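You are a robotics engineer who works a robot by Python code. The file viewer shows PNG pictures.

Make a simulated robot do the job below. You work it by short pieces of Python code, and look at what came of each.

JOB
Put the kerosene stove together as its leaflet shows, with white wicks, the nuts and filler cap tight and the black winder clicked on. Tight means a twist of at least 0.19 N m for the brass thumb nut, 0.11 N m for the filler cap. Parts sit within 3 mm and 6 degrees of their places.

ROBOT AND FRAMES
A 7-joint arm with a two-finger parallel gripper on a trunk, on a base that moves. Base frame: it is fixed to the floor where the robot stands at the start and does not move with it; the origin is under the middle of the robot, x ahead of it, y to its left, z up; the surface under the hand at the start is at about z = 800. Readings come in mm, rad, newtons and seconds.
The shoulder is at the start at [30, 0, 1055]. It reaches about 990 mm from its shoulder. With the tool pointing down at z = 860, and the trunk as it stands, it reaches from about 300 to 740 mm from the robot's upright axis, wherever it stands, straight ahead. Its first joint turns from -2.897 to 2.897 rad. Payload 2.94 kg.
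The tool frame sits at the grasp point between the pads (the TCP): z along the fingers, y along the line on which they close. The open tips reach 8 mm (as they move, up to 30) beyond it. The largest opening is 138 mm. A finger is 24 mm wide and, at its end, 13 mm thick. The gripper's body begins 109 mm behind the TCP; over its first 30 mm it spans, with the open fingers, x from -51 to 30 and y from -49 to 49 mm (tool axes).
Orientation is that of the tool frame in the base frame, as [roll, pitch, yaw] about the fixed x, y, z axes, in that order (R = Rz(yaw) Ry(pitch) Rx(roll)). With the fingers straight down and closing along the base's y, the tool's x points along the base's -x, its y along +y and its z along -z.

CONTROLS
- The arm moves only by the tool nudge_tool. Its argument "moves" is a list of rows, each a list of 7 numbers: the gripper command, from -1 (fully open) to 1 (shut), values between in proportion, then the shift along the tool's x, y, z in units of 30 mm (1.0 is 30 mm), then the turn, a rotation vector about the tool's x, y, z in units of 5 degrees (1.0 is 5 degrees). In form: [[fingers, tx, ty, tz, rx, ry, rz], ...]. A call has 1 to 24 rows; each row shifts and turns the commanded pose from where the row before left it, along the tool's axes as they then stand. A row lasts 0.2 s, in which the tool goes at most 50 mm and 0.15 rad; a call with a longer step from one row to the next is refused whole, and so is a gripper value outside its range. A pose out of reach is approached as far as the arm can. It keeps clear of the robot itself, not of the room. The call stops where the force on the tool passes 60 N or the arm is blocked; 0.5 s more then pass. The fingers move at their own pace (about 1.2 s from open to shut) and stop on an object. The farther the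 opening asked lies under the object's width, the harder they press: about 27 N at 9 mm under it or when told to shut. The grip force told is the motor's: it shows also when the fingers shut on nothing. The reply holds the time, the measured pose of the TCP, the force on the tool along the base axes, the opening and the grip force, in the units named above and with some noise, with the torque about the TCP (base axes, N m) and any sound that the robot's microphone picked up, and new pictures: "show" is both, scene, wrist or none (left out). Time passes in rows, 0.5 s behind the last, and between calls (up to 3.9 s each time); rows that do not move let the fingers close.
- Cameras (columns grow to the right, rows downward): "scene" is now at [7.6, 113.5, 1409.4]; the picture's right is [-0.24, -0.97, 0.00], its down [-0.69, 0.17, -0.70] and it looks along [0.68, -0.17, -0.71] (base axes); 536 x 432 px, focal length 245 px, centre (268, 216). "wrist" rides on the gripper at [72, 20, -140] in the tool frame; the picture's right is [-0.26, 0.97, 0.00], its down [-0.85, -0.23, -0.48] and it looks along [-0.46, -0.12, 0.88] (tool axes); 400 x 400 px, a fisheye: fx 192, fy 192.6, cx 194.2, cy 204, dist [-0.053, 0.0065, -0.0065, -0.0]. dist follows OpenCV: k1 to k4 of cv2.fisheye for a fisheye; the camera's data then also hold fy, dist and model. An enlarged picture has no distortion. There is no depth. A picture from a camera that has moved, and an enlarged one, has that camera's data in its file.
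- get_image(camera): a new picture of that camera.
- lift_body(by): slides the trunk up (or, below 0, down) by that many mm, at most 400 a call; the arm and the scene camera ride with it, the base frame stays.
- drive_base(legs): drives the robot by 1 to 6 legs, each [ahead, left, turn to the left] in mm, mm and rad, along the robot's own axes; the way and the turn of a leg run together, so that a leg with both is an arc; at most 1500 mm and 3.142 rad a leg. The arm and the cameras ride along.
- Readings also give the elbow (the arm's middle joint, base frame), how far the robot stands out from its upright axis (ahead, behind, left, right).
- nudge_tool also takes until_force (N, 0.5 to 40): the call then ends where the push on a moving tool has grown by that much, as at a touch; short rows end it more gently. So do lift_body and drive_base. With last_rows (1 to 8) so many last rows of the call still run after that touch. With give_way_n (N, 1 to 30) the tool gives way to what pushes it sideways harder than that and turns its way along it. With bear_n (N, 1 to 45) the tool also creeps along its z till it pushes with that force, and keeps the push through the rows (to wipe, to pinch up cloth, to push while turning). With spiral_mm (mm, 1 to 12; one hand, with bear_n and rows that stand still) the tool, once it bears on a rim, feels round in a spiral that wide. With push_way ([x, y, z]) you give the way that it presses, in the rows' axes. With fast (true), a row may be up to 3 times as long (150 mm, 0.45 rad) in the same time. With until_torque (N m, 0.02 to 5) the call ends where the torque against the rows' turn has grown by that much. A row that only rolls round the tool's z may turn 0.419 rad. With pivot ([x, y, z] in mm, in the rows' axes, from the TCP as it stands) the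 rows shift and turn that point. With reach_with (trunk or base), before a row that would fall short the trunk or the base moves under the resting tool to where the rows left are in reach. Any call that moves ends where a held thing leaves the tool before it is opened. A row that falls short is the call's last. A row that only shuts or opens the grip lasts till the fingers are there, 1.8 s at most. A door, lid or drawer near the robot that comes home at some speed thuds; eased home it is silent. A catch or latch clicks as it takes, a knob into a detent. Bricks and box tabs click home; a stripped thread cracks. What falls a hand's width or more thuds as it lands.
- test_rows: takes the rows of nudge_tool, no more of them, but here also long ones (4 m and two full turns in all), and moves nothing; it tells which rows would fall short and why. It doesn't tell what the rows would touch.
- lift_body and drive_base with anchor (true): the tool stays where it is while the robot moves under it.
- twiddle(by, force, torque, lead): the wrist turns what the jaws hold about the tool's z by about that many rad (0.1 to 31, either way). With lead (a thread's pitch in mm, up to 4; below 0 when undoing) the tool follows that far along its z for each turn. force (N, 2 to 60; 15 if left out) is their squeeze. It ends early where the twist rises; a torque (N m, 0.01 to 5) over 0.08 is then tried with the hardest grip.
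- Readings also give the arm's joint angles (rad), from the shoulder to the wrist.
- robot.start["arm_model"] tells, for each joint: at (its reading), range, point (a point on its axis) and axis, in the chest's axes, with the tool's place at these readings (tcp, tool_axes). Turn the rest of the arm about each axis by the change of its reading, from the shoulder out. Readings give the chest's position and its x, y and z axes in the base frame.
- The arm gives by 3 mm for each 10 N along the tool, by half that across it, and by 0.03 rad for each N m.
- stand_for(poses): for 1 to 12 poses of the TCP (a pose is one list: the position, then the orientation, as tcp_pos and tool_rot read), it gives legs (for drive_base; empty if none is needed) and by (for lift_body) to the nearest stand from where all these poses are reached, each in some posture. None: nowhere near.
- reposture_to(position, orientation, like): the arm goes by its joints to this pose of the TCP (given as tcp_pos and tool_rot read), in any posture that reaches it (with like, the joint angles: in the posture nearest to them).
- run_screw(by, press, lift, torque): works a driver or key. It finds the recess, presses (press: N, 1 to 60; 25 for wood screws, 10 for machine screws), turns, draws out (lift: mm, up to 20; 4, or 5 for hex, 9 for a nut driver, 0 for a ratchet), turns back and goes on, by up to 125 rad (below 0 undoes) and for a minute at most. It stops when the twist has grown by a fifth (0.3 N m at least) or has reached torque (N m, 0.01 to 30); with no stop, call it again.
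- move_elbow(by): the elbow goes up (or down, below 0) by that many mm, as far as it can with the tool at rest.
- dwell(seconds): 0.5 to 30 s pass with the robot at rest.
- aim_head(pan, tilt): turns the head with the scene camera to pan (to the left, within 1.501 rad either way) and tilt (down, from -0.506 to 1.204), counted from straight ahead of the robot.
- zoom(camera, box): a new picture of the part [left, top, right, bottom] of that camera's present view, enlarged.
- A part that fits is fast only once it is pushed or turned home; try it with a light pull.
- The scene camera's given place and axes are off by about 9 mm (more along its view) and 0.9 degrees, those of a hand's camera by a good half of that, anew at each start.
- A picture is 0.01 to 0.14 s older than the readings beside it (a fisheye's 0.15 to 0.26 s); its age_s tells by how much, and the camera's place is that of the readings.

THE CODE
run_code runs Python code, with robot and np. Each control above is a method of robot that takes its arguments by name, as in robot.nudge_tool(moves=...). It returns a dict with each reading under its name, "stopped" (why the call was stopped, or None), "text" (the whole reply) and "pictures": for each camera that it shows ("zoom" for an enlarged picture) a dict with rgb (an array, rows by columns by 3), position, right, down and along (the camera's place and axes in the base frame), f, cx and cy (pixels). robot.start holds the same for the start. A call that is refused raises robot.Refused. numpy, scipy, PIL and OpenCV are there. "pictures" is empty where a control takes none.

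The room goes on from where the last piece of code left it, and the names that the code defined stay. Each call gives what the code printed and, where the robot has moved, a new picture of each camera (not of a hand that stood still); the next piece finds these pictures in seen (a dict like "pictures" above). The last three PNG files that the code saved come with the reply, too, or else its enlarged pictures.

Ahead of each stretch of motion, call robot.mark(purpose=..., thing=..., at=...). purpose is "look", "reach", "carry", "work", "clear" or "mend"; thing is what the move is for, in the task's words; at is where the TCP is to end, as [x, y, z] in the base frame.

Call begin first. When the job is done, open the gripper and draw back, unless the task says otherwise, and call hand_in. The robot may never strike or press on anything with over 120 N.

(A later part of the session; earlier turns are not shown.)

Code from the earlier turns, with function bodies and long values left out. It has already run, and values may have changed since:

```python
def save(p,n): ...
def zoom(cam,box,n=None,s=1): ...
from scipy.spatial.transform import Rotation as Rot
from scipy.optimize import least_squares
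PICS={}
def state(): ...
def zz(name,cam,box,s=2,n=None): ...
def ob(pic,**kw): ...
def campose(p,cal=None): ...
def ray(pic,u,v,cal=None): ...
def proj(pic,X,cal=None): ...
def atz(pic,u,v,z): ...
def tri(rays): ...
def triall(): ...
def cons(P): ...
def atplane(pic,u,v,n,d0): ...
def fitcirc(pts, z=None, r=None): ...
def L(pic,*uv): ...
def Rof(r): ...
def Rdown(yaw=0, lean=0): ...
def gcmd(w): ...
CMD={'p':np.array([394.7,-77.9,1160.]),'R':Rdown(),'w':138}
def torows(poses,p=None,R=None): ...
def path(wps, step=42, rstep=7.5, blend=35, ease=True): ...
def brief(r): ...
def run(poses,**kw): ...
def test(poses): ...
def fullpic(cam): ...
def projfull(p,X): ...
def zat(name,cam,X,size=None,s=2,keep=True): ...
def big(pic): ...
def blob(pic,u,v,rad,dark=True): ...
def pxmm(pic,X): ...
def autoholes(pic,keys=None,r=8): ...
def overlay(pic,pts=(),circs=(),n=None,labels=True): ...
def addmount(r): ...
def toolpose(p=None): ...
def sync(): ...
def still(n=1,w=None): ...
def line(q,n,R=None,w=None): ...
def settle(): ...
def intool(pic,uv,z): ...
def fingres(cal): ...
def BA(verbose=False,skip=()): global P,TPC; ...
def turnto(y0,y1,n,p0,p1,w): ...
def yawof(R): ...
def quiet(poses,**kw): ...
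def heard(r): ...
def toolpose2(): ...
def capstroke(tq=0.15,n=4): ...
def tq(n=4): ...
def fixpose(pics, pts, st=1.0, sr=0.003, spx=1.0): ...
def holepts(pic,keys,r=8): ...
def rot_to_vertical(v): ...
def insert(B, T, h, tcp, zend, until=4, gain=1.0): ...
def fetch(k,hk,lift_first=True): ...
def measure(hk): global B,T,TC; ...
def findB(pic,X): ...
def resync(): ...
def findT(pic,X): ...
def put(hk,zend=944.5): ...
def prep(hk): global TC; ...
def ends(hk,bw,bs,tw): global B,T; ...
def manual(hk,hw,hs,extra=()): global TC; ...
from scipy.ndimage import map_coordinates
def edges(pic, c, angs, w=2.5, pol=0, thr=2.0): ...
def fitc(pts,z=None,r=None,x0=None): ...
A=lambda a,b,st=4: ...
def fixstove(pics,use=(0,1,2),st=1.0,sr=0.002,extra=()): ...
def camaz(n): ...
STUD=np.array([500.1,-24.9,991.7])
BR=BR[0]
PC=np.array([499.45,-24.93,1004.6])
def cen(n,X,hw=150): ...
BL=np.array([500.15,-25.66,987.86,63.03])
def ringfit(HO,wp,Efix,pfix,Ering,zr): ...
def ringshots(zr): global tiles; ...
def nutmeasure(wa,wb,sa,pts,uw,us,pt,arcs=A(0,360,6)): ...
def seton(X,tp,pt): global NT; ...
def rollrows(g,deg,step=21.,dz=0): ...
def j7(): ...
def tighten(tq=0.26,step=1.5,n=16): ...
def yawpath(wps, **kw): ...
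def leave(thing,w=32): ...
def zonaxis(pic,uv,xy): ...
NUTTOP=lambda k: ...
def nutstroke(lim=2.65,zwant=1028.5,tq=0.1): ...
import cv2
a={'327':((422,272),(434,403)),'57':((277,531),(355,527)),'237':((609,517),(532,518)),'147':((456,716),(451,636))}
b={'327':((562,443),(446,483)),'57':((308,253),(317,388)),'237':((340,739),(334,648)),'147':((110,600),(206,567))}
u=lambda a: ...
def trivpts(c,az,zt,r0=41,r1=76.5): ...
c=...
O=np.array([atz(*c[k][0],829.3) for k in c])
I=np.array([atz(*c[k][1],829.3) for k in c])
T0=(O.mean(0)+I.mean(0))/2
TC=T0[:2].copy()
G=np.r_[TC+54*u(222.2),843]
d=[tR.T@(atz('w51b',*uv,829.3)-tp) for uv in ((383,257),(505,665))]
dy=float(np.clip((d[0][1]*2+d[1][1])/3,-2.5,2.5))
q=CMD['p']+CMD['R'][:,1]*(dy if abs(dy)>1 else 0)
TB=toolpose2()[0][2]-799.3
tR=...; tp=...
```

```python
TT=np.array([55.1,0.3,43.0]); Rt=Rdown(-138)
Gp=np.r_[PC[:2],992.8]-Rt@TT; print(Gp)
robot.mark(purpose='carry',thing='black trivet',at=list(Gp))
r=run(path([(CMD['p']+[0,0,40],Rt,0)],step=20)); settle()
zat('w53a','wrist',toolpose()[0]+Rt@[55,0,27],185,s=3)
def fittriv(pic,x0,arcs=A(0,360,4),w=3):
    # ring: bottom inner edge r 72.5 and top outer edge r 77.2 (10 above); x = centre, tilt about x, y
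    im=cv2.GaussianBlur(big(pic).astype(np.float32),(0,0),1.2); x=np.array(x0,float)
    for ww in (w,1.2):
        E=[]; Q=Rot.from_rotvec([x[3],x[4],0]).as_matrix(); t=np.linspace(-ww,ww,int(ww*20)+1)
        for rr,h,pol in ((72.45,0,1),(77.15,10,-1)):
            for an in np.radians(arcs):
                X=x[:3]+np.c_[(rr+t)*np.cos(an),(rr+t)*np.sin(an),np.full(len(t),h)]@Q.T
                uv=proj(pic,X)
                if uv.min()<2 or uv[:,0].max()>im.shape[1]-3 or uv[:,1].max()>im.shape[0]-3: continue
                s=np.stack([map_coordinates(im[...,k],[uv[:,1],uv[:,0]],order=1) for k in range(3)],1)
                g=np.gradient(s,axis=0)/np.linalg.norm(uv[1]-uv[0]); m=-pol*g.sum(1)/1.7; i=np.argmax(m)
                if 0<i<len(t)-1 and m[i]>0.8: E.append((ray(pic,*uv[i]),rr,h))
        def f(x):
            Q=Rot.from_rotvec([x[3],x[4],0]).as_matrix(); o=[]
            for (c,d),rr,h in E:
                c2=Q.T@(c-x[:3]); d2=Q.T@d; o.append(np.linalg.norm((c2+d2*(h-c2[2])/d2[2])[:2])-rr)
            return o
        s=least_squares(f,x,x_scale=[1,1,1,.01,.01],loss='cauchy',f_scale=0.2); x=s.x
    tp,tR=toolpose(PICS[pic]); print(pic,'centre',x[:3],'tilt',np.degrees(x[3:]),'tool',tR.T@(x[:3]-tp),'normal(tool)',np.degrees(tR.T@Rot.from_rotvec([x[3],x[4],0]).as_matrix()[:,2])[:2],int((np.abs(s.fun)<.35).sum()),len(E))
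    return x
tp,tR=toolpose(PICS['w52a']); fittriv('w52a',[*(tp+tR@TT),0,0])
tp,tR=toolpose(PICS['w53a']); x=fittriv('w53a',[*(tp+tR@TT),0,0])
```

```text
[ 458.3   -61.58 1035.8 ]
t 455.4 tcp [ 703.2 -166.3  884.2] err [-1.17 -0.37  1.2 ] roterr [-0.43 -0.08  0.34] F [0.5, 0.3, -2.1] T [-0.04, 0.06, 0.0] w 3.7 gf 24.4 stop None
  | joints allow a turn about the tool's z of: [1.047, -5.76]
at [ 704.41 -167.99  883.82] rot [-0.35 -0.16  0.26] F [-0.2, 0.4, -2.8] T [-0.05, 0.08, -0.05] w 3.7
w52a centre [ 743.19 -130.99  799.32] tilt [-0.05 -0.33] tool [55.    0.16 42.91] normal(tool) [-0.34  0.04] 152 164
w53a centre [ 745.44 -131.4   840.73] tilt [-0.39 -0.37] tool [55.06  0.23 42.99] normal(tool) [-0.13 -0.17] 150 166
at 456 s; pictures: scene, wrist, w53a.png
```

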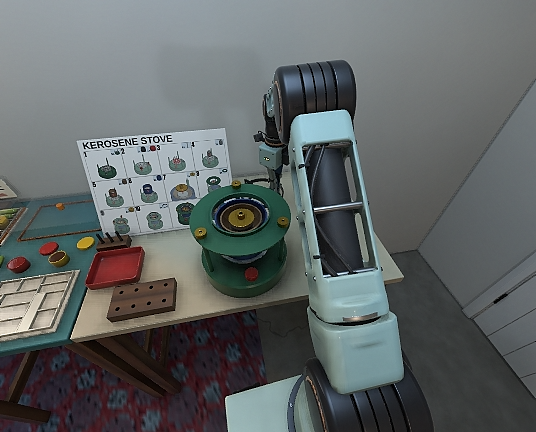

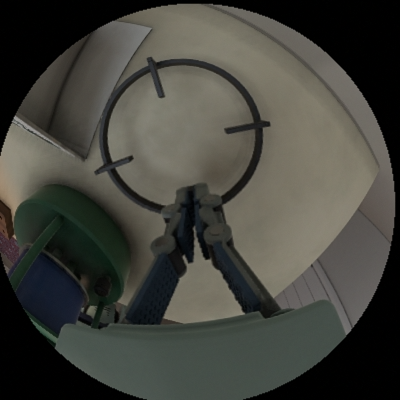

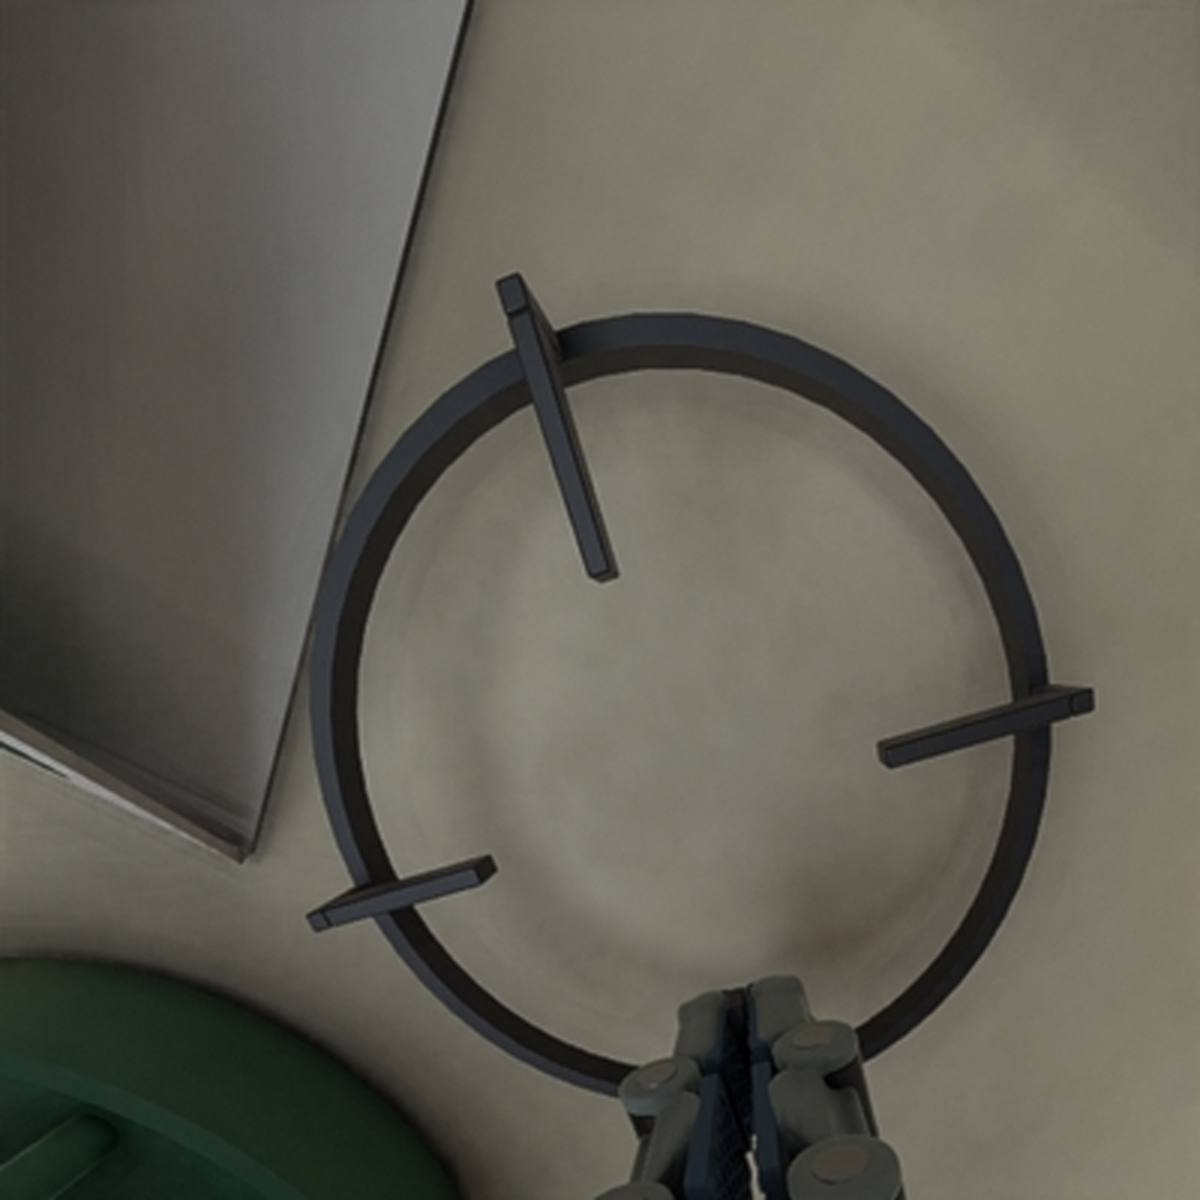

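```python
p=CMD['p'].copy(); H=Gp+[0,0,18]
ps=path([([p[0]-8,p[1]+3,1085],Rt,0),([H[0]+4,H[1]-2,1085],Rt,0),(H,Rt,0)],step=34,blend=35)
print(len(ps)); test(ps[:24])
for q in ps:
    cc=q[0]+Rt@TT; print(np.round(cc),round(np.linalg.norm(cc[:2]-PC[:2])),end=' | ')
```

```text
16
16 rows every row is in reach
[ 745. -129.  858.] 267 | [ 743. -129.  891.] 265 | [ 742. -128.  925.] 264 | [ 741. -128.  958.] 262 | [ 740. -127.  991.] 261 | [ 736. -126. 1022.] 258 | [ 721. -119. 1039.] 241 | [ 693. -107. 1042.] 210 | [ 662.  -94. 1042.] 177 | [ 632.  -81. 1042.] 144 | [ 601.  -68. 1042.] 111 | [ 571.  -55. 1042.] 78 | [ 540.  -43. 1042.] 44 | [ 511.  -30. 1041.] 12 | [ 501.  -26. 1022.] 2 | [ 499.  -25. 1011.] 0 |
at 456 s; pictures: scene, wrist
```

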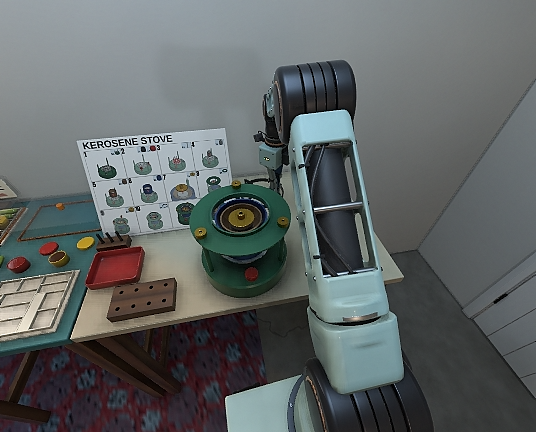

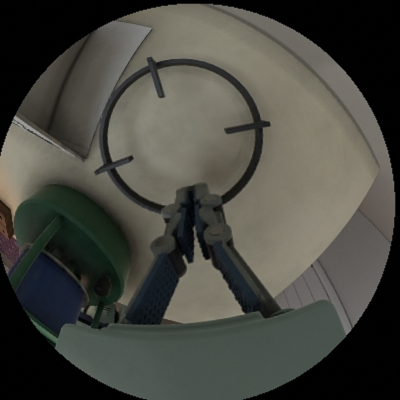

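```python
r=run(ps); settle(); print(j7())
zat('w54a','wrist',np.r_[PC[:2],1020],185,s=3)
zat('s54a','scene',np.r_[PC[:2],1010],110)
tp,tR=toolpose(PICS['w54a']); x=fittriv('w54a',[*(tp+tR@TT),0,0],w=1.5)
overlay('w54a',{'S':STUD},[[*PC[:2],1002.5,67.7],[*PC[:2],1002.5,71.7],[*x[:3],72.45]])
```

```text
t 459.6 tcp [ 456.4  -61.5 1053.1] err [-1.9   0.08 -0.7 ] roterr [-0.4  -0.13  0.23] F [-0.4, 1.2, -0.6] T [-0.05, 0.07, 0.0] w 3.7 gf 24.5 stop None
  | joints allow a turn about the tool's z of: [0.349, -5.411]
at [ 456.85  -61.9  1052.15] rot [-0.39 -0.09  0.28] F [-0.7, -0.1, -2.6] T [-0.06, 0.05, 0.0] w 3.7
2.531
w54a centre [ 497.83  -25.46 1009.02] tilt [-0.41 -0.31] tool [54.97  0.35 42.95] normal(tool) [-0.14 -0.16] 145 158
at 460 s; pictures: scene, wrist, s54a.png, w54a.png
```

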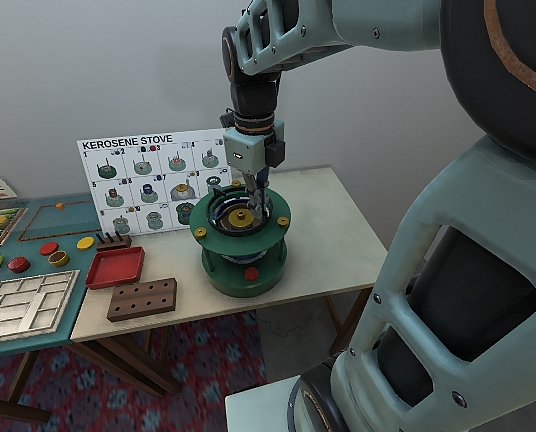

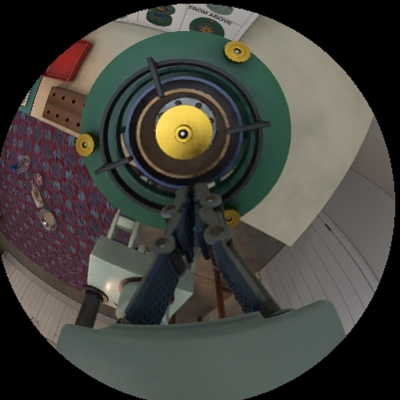

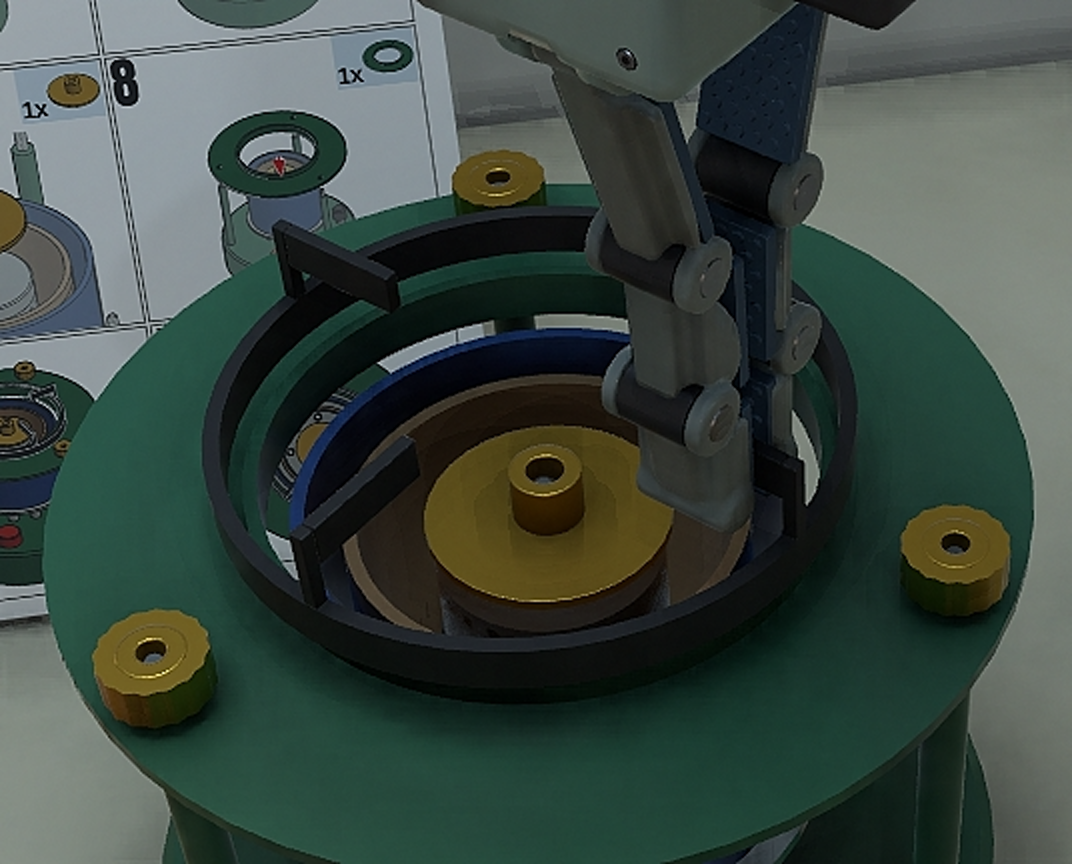

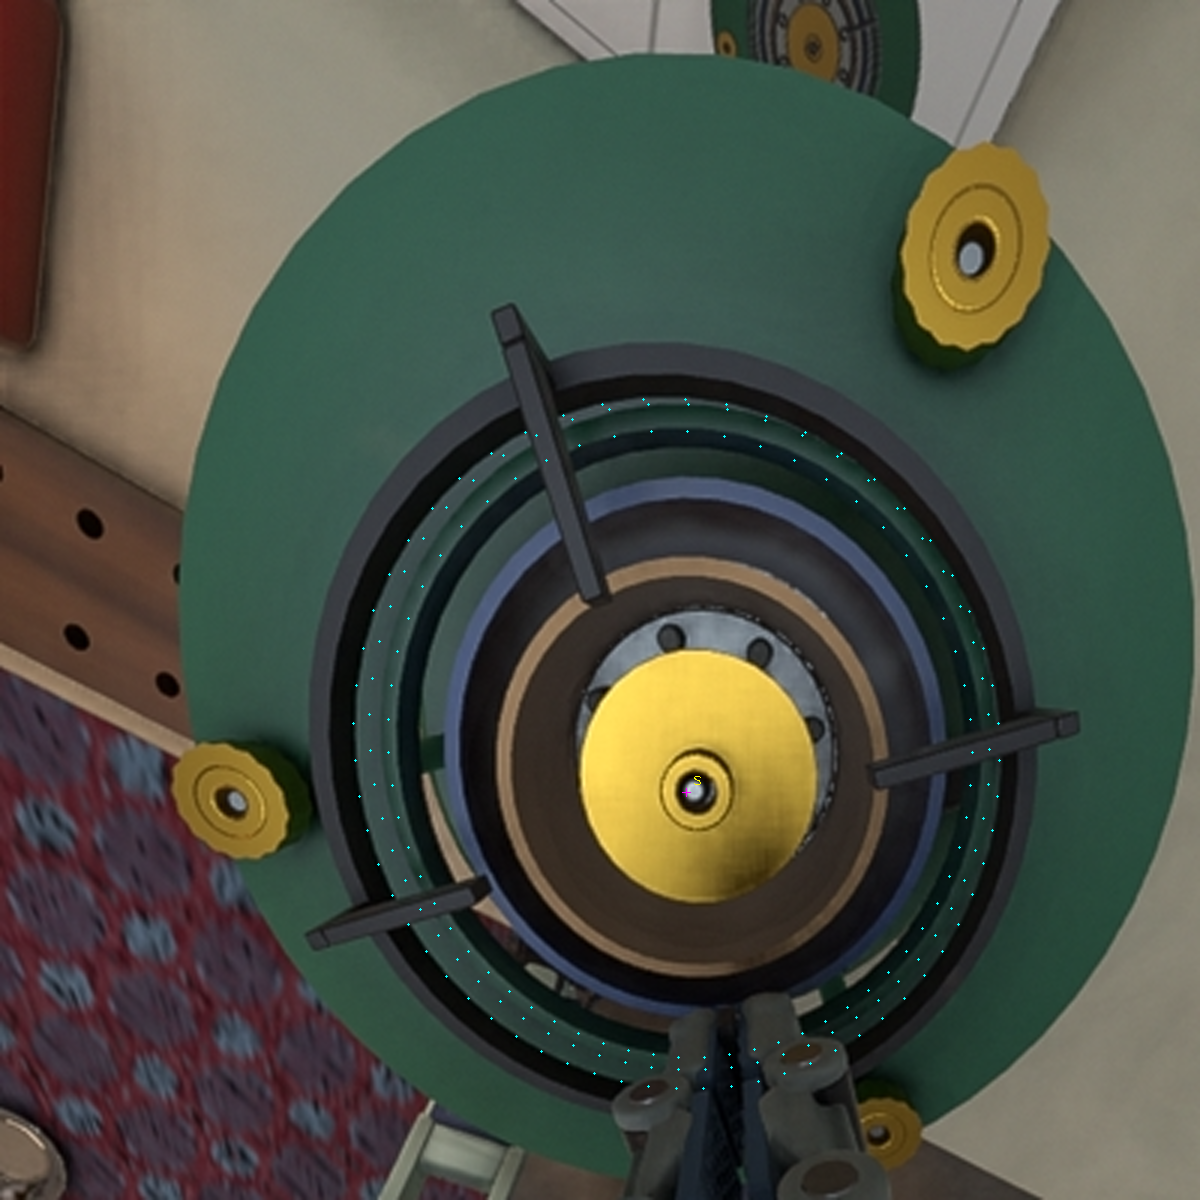

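```python
cc=[*PC[:2],1002.5,67.7]
for w in (2.5,1.0):
    e=edges('w54a',cc,A(0,360,3),w=w,pol=-1,thr=0.8); o=fitc(e,z=1002.5,x0=cc); cc=list(o[0]); print(o)
o2=fitc(e,r=67.7,x0=cc); print(o2)
print('offset collar-trivet',np.array(cc[:2])-x[:2], o2[0][:3]-x[:3])
for k,uv in (('F',(976,247)),('L',(233,799)),('R',(879,1133))): print(k,atz('w54a',*uv,1008)-NUTTOP(k))
overlay('w54a',{},[cc])
```

```text
(array([ 500.72,  -26.58, 1002.5 ,   67.68]), 104, 111)
(array([ 500.74,  -26.56, 1002.5 ,   67.67]), 106, 109)
(array([ 500.73,  -26.56, 1002.42,   67.7 ]), 106, 109)
offset collar-trivet [ 2.91 -1.1 ] [ 2.9  -1.1  -6.59]
F [ 0.48 -1.39  0.  ]
L [ 2.42 -2.19  0.  ]
R [ 1.96 -0.3   0.  ]
at 460 s; pictures: w54a.png
```

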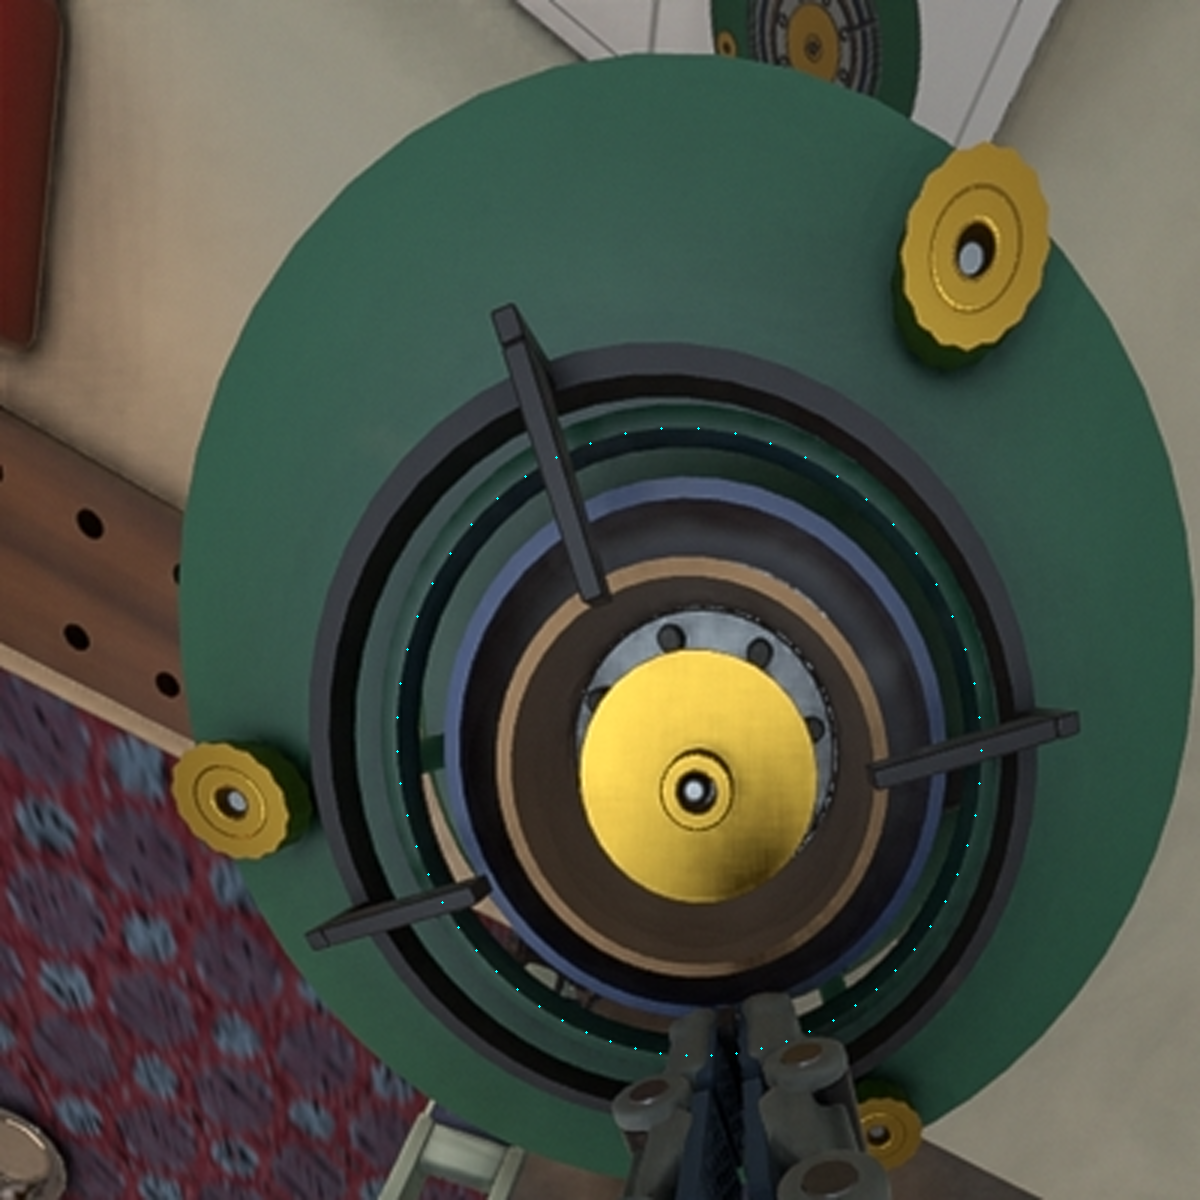

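```python
def trivoff(name):
    zat(name,'wrist',np.r_[PC[:2],1015],185,s=3)
    tp,tR=toolpose(PICS[name]); x=fittriv(name,[*(tp+tR@TT),0,0],w=1.5)
    cc=[*x[:2],1002.5,67.7]
    for w in (2.2,1.0):
        e=edges(name,cc,A(0,360,3),w=w,pol=-1,thr=0.8); o=fitc(e,r=67.7,x0=cc); cc=list(o[0])
    print(o,'offset',np.array(cc[:3])-x[:3]); overlay(name,{},[cc]); return np.array(cc[:3])-x[:3]
r=run(line(CMD['p']+[2.9,-1.1,-4.0],2)); settle(); d=trivoff('w55a')
```

```text
t 460.9 tcp [ 460.2  -62.  1049.6] err [-1.    0.68 -0.2 ] roterr [-0.4  -0.13  0.23] F [0.0, -0.2, -2.2] T [-0.06, 0.05, 0.02] w 3.7 gf 24.2 stop None
  | joints allow a turn about the tool's z of: [0.349, -5.411]
at [ 460.52  -63.44 1048.04] rot [-0.34 -0.1   0.2 ] F [-0.3, -0.7, -3.2] T [-0.03, 0.11, -0.04] w 3.7
w55a centre [ 501.62  -27.03 1004.84] tilt [-0.37 -0.24] tool [55.02  0.39 43.07] normal(tool) [-0.08 -0.11] 151 161
(array([ 501.66,  -26.97, 1001.39,   67.7 ]), 105, 112) offset [ 0.03  0.06 -3.45]
at 461 s; pictures: scene, wrist, w55a.png
```

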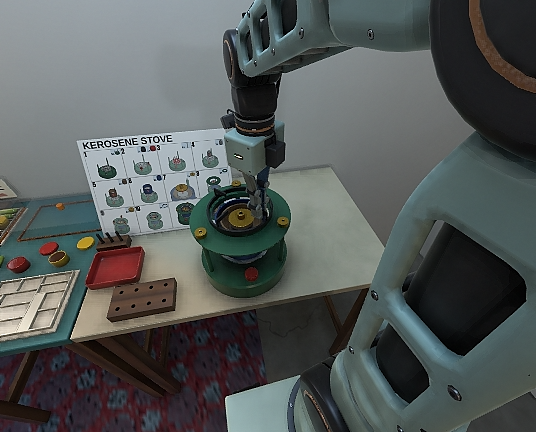

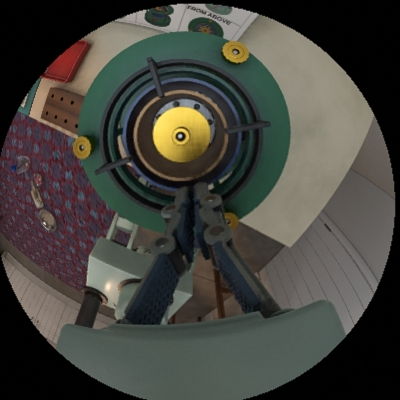

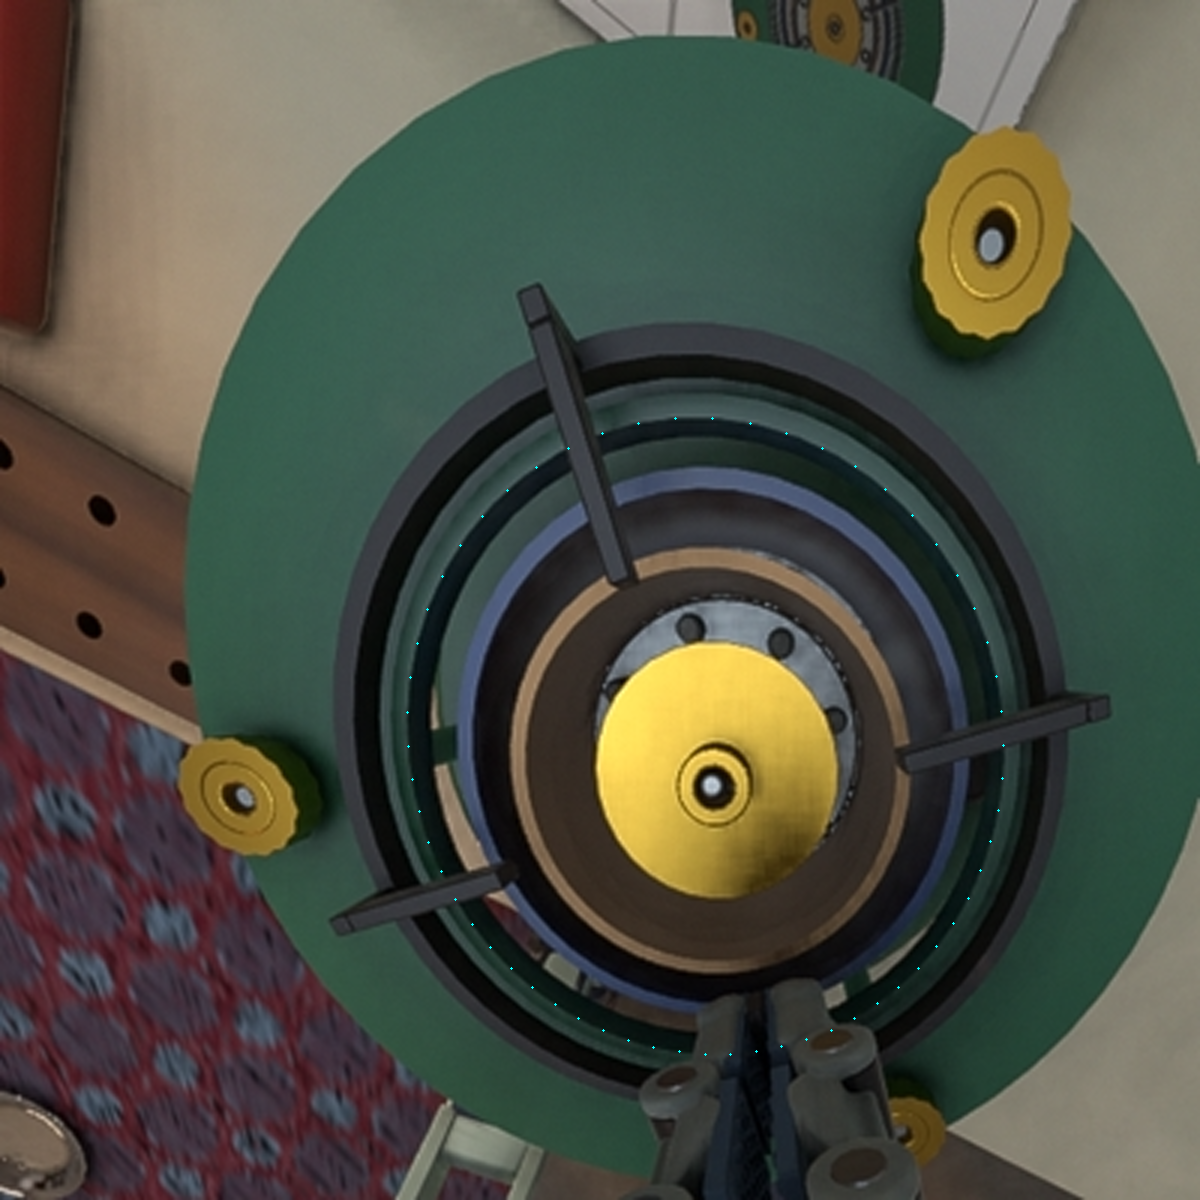

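```python
q=CMD['p'].copy()
r=run([(q-[0,0,z],Rt,0) for z in (2,4,6.5,9,11,12.5,13.7,14.9,16)],until_force=4); settle(); d=trivoff('w56a')
zat('s56a','scene',np.r_[PC[:2],1005],110)
```

```text
t 463.6 tcp [ 459.4  -63.  1037.9] err [-1.8  -0.32  4.1 ] roterr [-0.2  -0.26  0.28] F [0.2, 0.2, 0.0] T [-0.03, 0.09, 0.03] w 3.7 gf 24.1 stop stopped in row 9: the force on the tool changed by as much as was asked; the commanded pose now lies on the row's line, as far along as the tool got
  | joints allow a turn about the tool's z of: [0.349, -5.411] | stopped in row 9: the force on the tool changed by as much as was asked; the commanded pose now lies on the row's line, as far along as the tool got
at [ 460.21  -62.33 1036.96] rot [ 0.02  0.06 -0.11] F [-0.3, -0.1, 0.3] T [-0.09, 0.13, -0.01] w 3.7
w56a centre [501.34 -25.86 993.91] tilt [0.36 0.02] tool [54.95  0.38 43.07] normal(tool) [-0.2   0.54] 87 114
(array([ 501.58,  -25.17, 1002.87,   67.7 ]), 101, 108) offset [0.24 0.69 8.95]
at 464 s; pictures: scene, wrist, w56a.png, s56a.png
```

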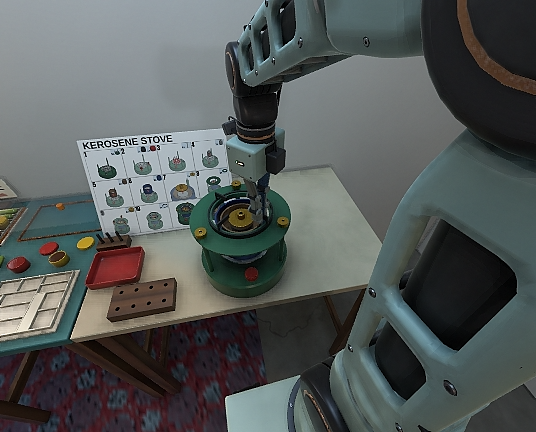

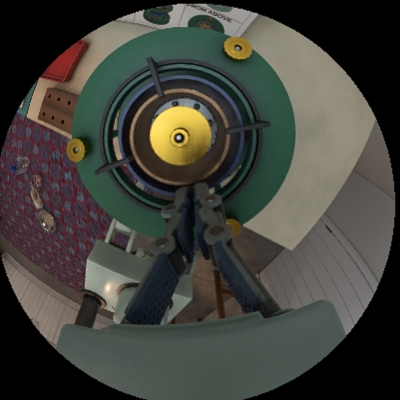

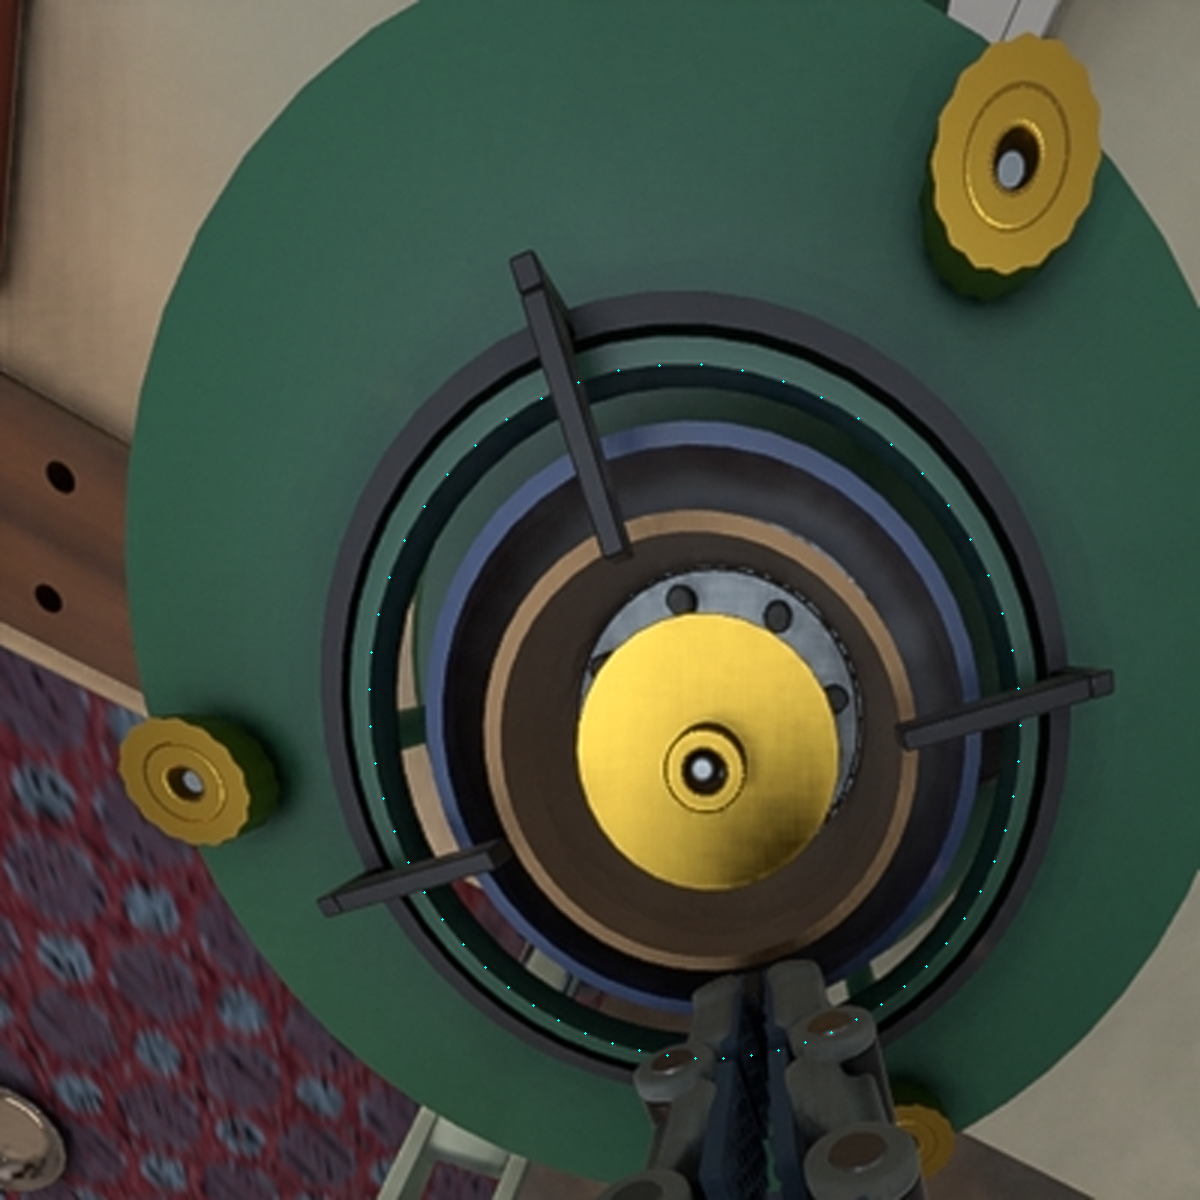

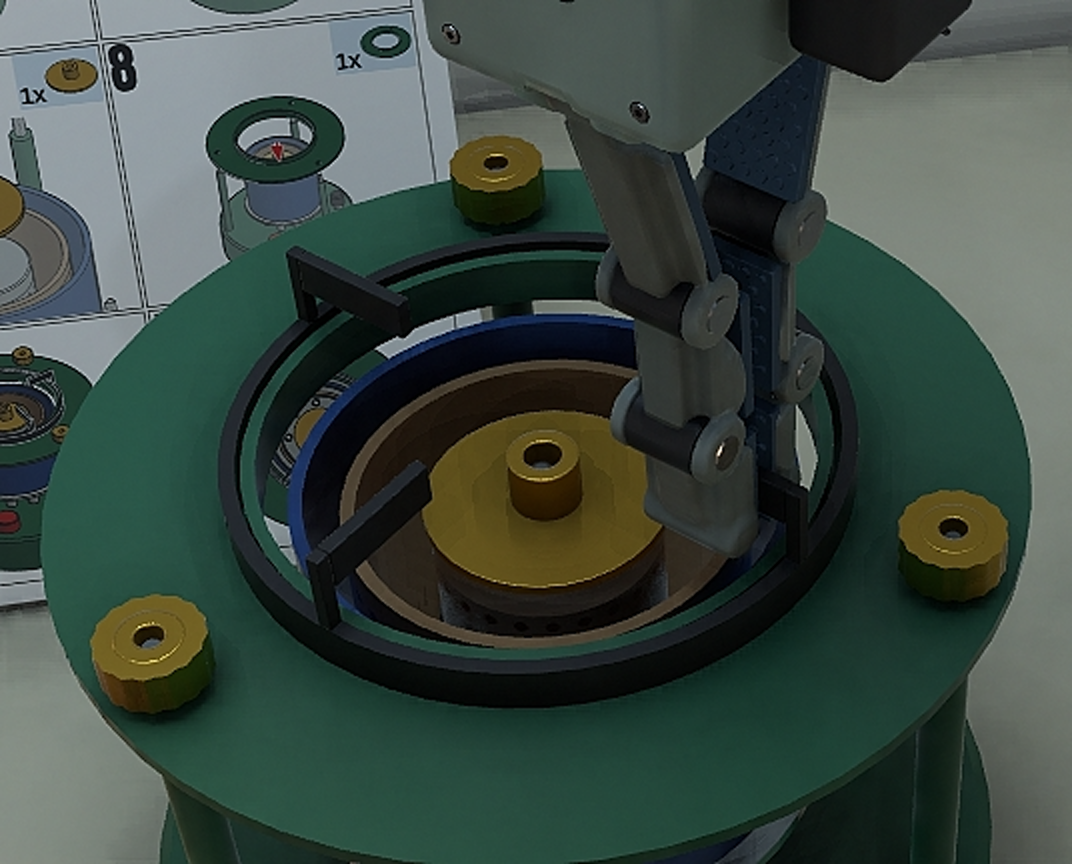

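```python
tp,tR=toolpose2(); CMD.update(p=tp.copy(),R=tR,w=0,yaw=yawof(tR))
E=np.array([440,-215,1160.])
robot.mark(purpose='clear',thing='black trivet',at=list(E))
r=run([(tp,tR,17)])
ps=path([(tp+[0,0,62],tR,17),(E,Rdown(-138),60)],step=36,blend=22); test(ps); print(np.round([q[0] for q in ps]))
r=run(ps); settle()
zat('w57a','wrist',np.r_[PC[:2],1000],130,s=3); zat('s57a','scene',np.r_[PC[:2],1000],110); zat('s57b','scene',np.r_[PC[:2]-[40,0],900],130)
```

```text
t 464.7 tcp [ 459.4  -63.  1037.9] err [-0.41 -0.33  0.47] roterr [-0.06 -0.02  0.17] F [0.6, -0.1, 0.0] T [-0.03, 0.0, 0.0] w 16.8 gf 0.0 stop None
  | mean force: [0.44, -0.43, -0.1] | joints allow a turn about the tool's z of: [0.349, -5.411]
8 rows every row is in reach
[[ 460.  -63. 1056.]
 [ 460.  -64. 1089.]
 [ 457.  -85. 1108.]
 [ 453. -116. 1121.]
 [ 449. -148. 1133.]
 [ 445. -179. 1146.]
 [ 441. -204. 1156.]
 [ 440. -215. 1160.]]
t 467.6 tcp [ 438.4 -215.  1160.7] err [-1.6  0.   0.7] roterr [-0.26  0.07 -0.35] F [-1.1, 0.5, 0.1] T [-0.01, 0.03, 0.0] w 60.7 gf 0.1 stop None
  | joints allow a turn about the tool's z of: [0.873, -5.934]
at [ 439.39 -215.32 1161.62] rot [-0.38  0.03 -0.23] F [0.5, 0.2, -0.3] T [0.03, -0.02, -0.01] w 60.7
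at 468 s; pictures: scene, wrist, w57a.png, s57a.png, s57b.png
```

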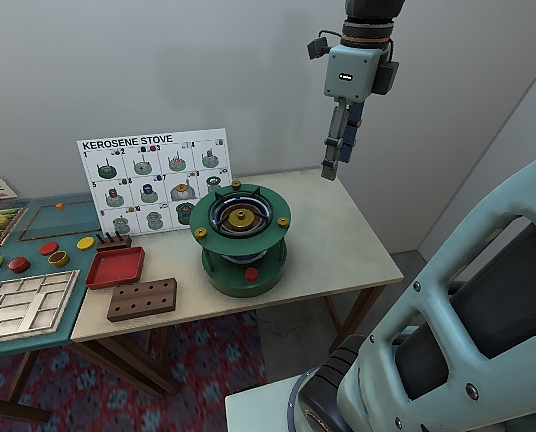

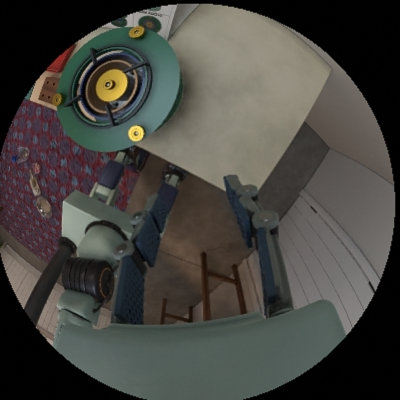

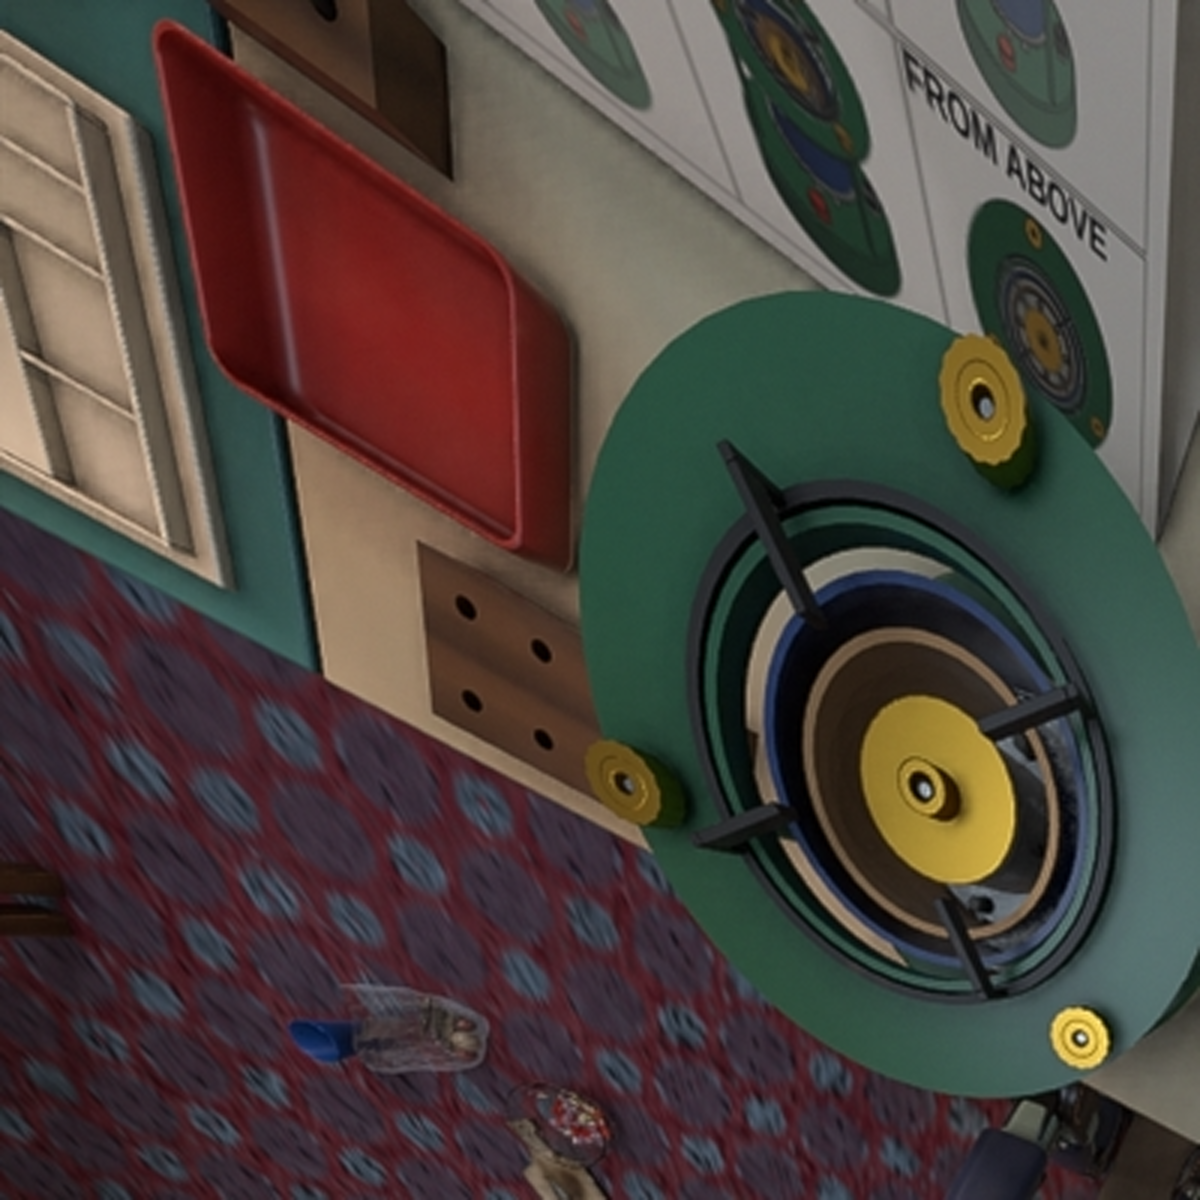

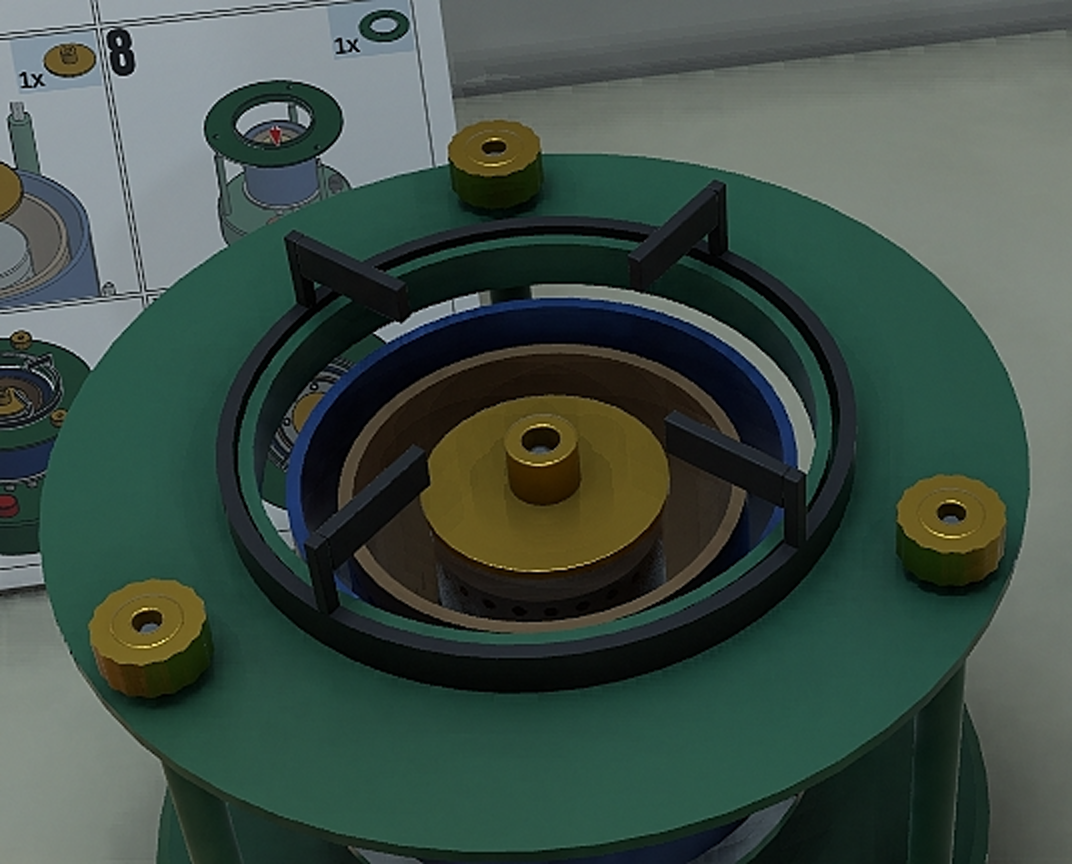

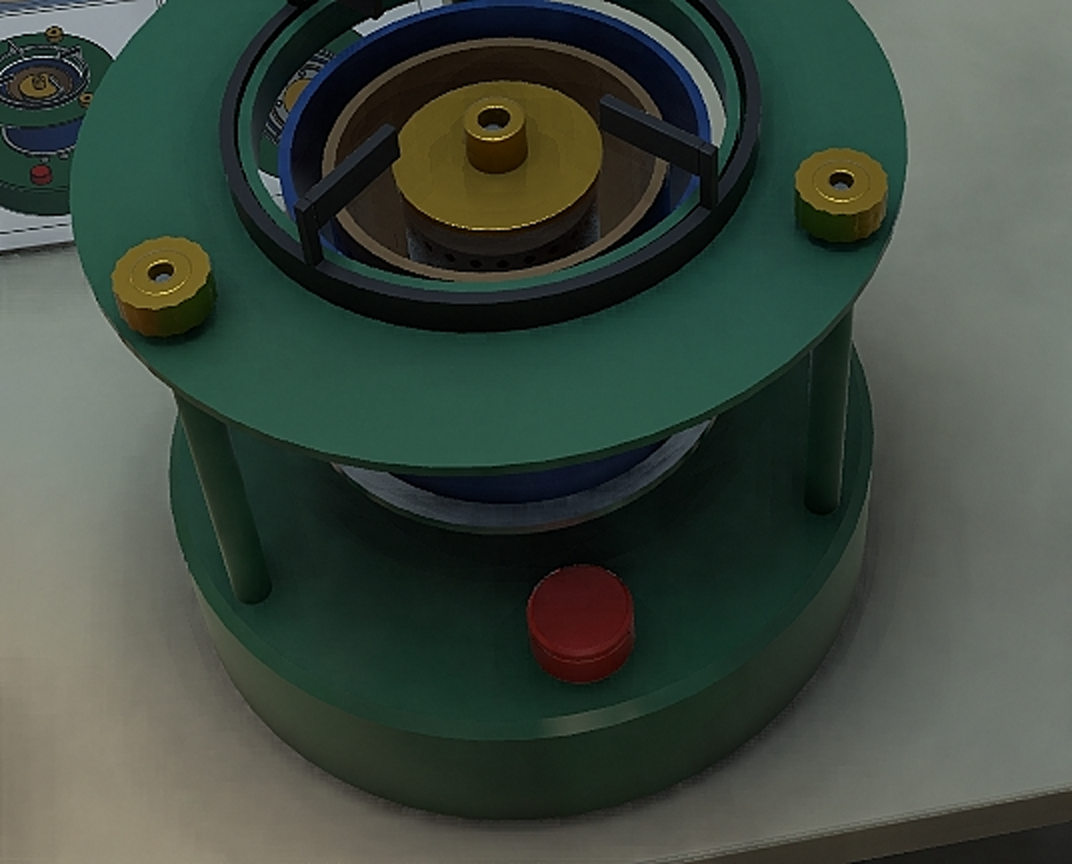

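```python
N={}
for k,uw,us in (('F',(984,398),(494,147)),('L',(622,782),(146,620)),('R',(1080,1037),(951,512))):
    X,e=tri([ray('w57a',*uw),ray('s57a',*us)]); N[k]=X; print(k,X,np.round(e,1))
c=np.mean(list(N.values()),0); aF=np.degrees(np.arctan2(*(N['F']-c)[1::-1])); print('centre',c,'F az',aF)
for uw,us in (((725,444),(294,233)),((1084,690),(719,184)),((998,993),(797,473)),((700,838),(315,541))):
    X,e=tri([ray('w57a',*uw),ray('s57a',*us)]); print('arm',X,np.round(e,1),'az-F',np.degrees(np.arctan2(*(X-c)[1::-1]))-aF,'r',np.linalg.norm((X-c)[:2]))
# leaflet, from above
src=np.float32([(642,587),(661,511),(548,569),(717,666)]); M=np.linalg.lstsq(np.c_[src,np.ones(4)],np.float32([(0,0),(105,0),105*u(120),105*u(240)]),rcond=None)[0]
for q in ((595,519),(705,580),(585,595),(684,645)):
    v=np.r_[q,1]@M; print('leaflet arm az',np.degrees(np.arctan2(v[1],v[0])).round(1))
for nm,cc in (('brown',BR),('blue',BL)):
    c2=list(cc); c2[0]+=1.2; c2[1]-=1.0
    for w in (2,1): o=fitc(edges('w55a',c2,A(0,360,4),w=w,pol=-1,thr=0.8),r=cc[3],x0=c2); c2=list(o[0])
    print(nm,cc,o,'collar (501.66,-26.97)')
zz('s58a','scene',[60,190,210,330]); zz('w58a','wrist',[110,20,220,150])
```

```text
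F [ 606.68  -31.41 1005.84] [0.2 0.2]
L [ 452.78   68.96 1007.01] [0.2 0.2]
R [ 443.02 -113.87 1006.61] [0.3 0.3]
centre [ 500.82  -25.44 1006.49] F az -3.22734123595911
arm [ 557.71   24.45 1025.35] [0.1 0.1] az-F 44.47698073909234 r 75.66718036847155
arm [ 554.1   -84.27 1022.82] [1.2 1.2] az-F -44.61086653894831 r 79.37242644500327
arm [ 448.42  -80.   1021.44] [1.9 1.9] az-F -130.62129538388848 r 75.65050922959463
arm [ 450.93   29.19 1024.16] [0.5 0.5] az-F 135.63368568474266 r 73.99243310793797
leaflet arm az 51.5
leaflet arm az -49.0
leaflet arm az 138.6
leaflet arm az -131.4
brown [498.81 -25.14 983.98  47.01] (array([500.54, -26.99, 981.52,  47.01]), 84, 85) collar (501.66,-26.97)
blue [500.15 -25.66 987.86  63.03] (array([500.87, -26.08, 988.21,  63.03]), 27, 43) collar (501.66,-26.97)
at 468 s; pictures: s58a.png, w58a.png
```

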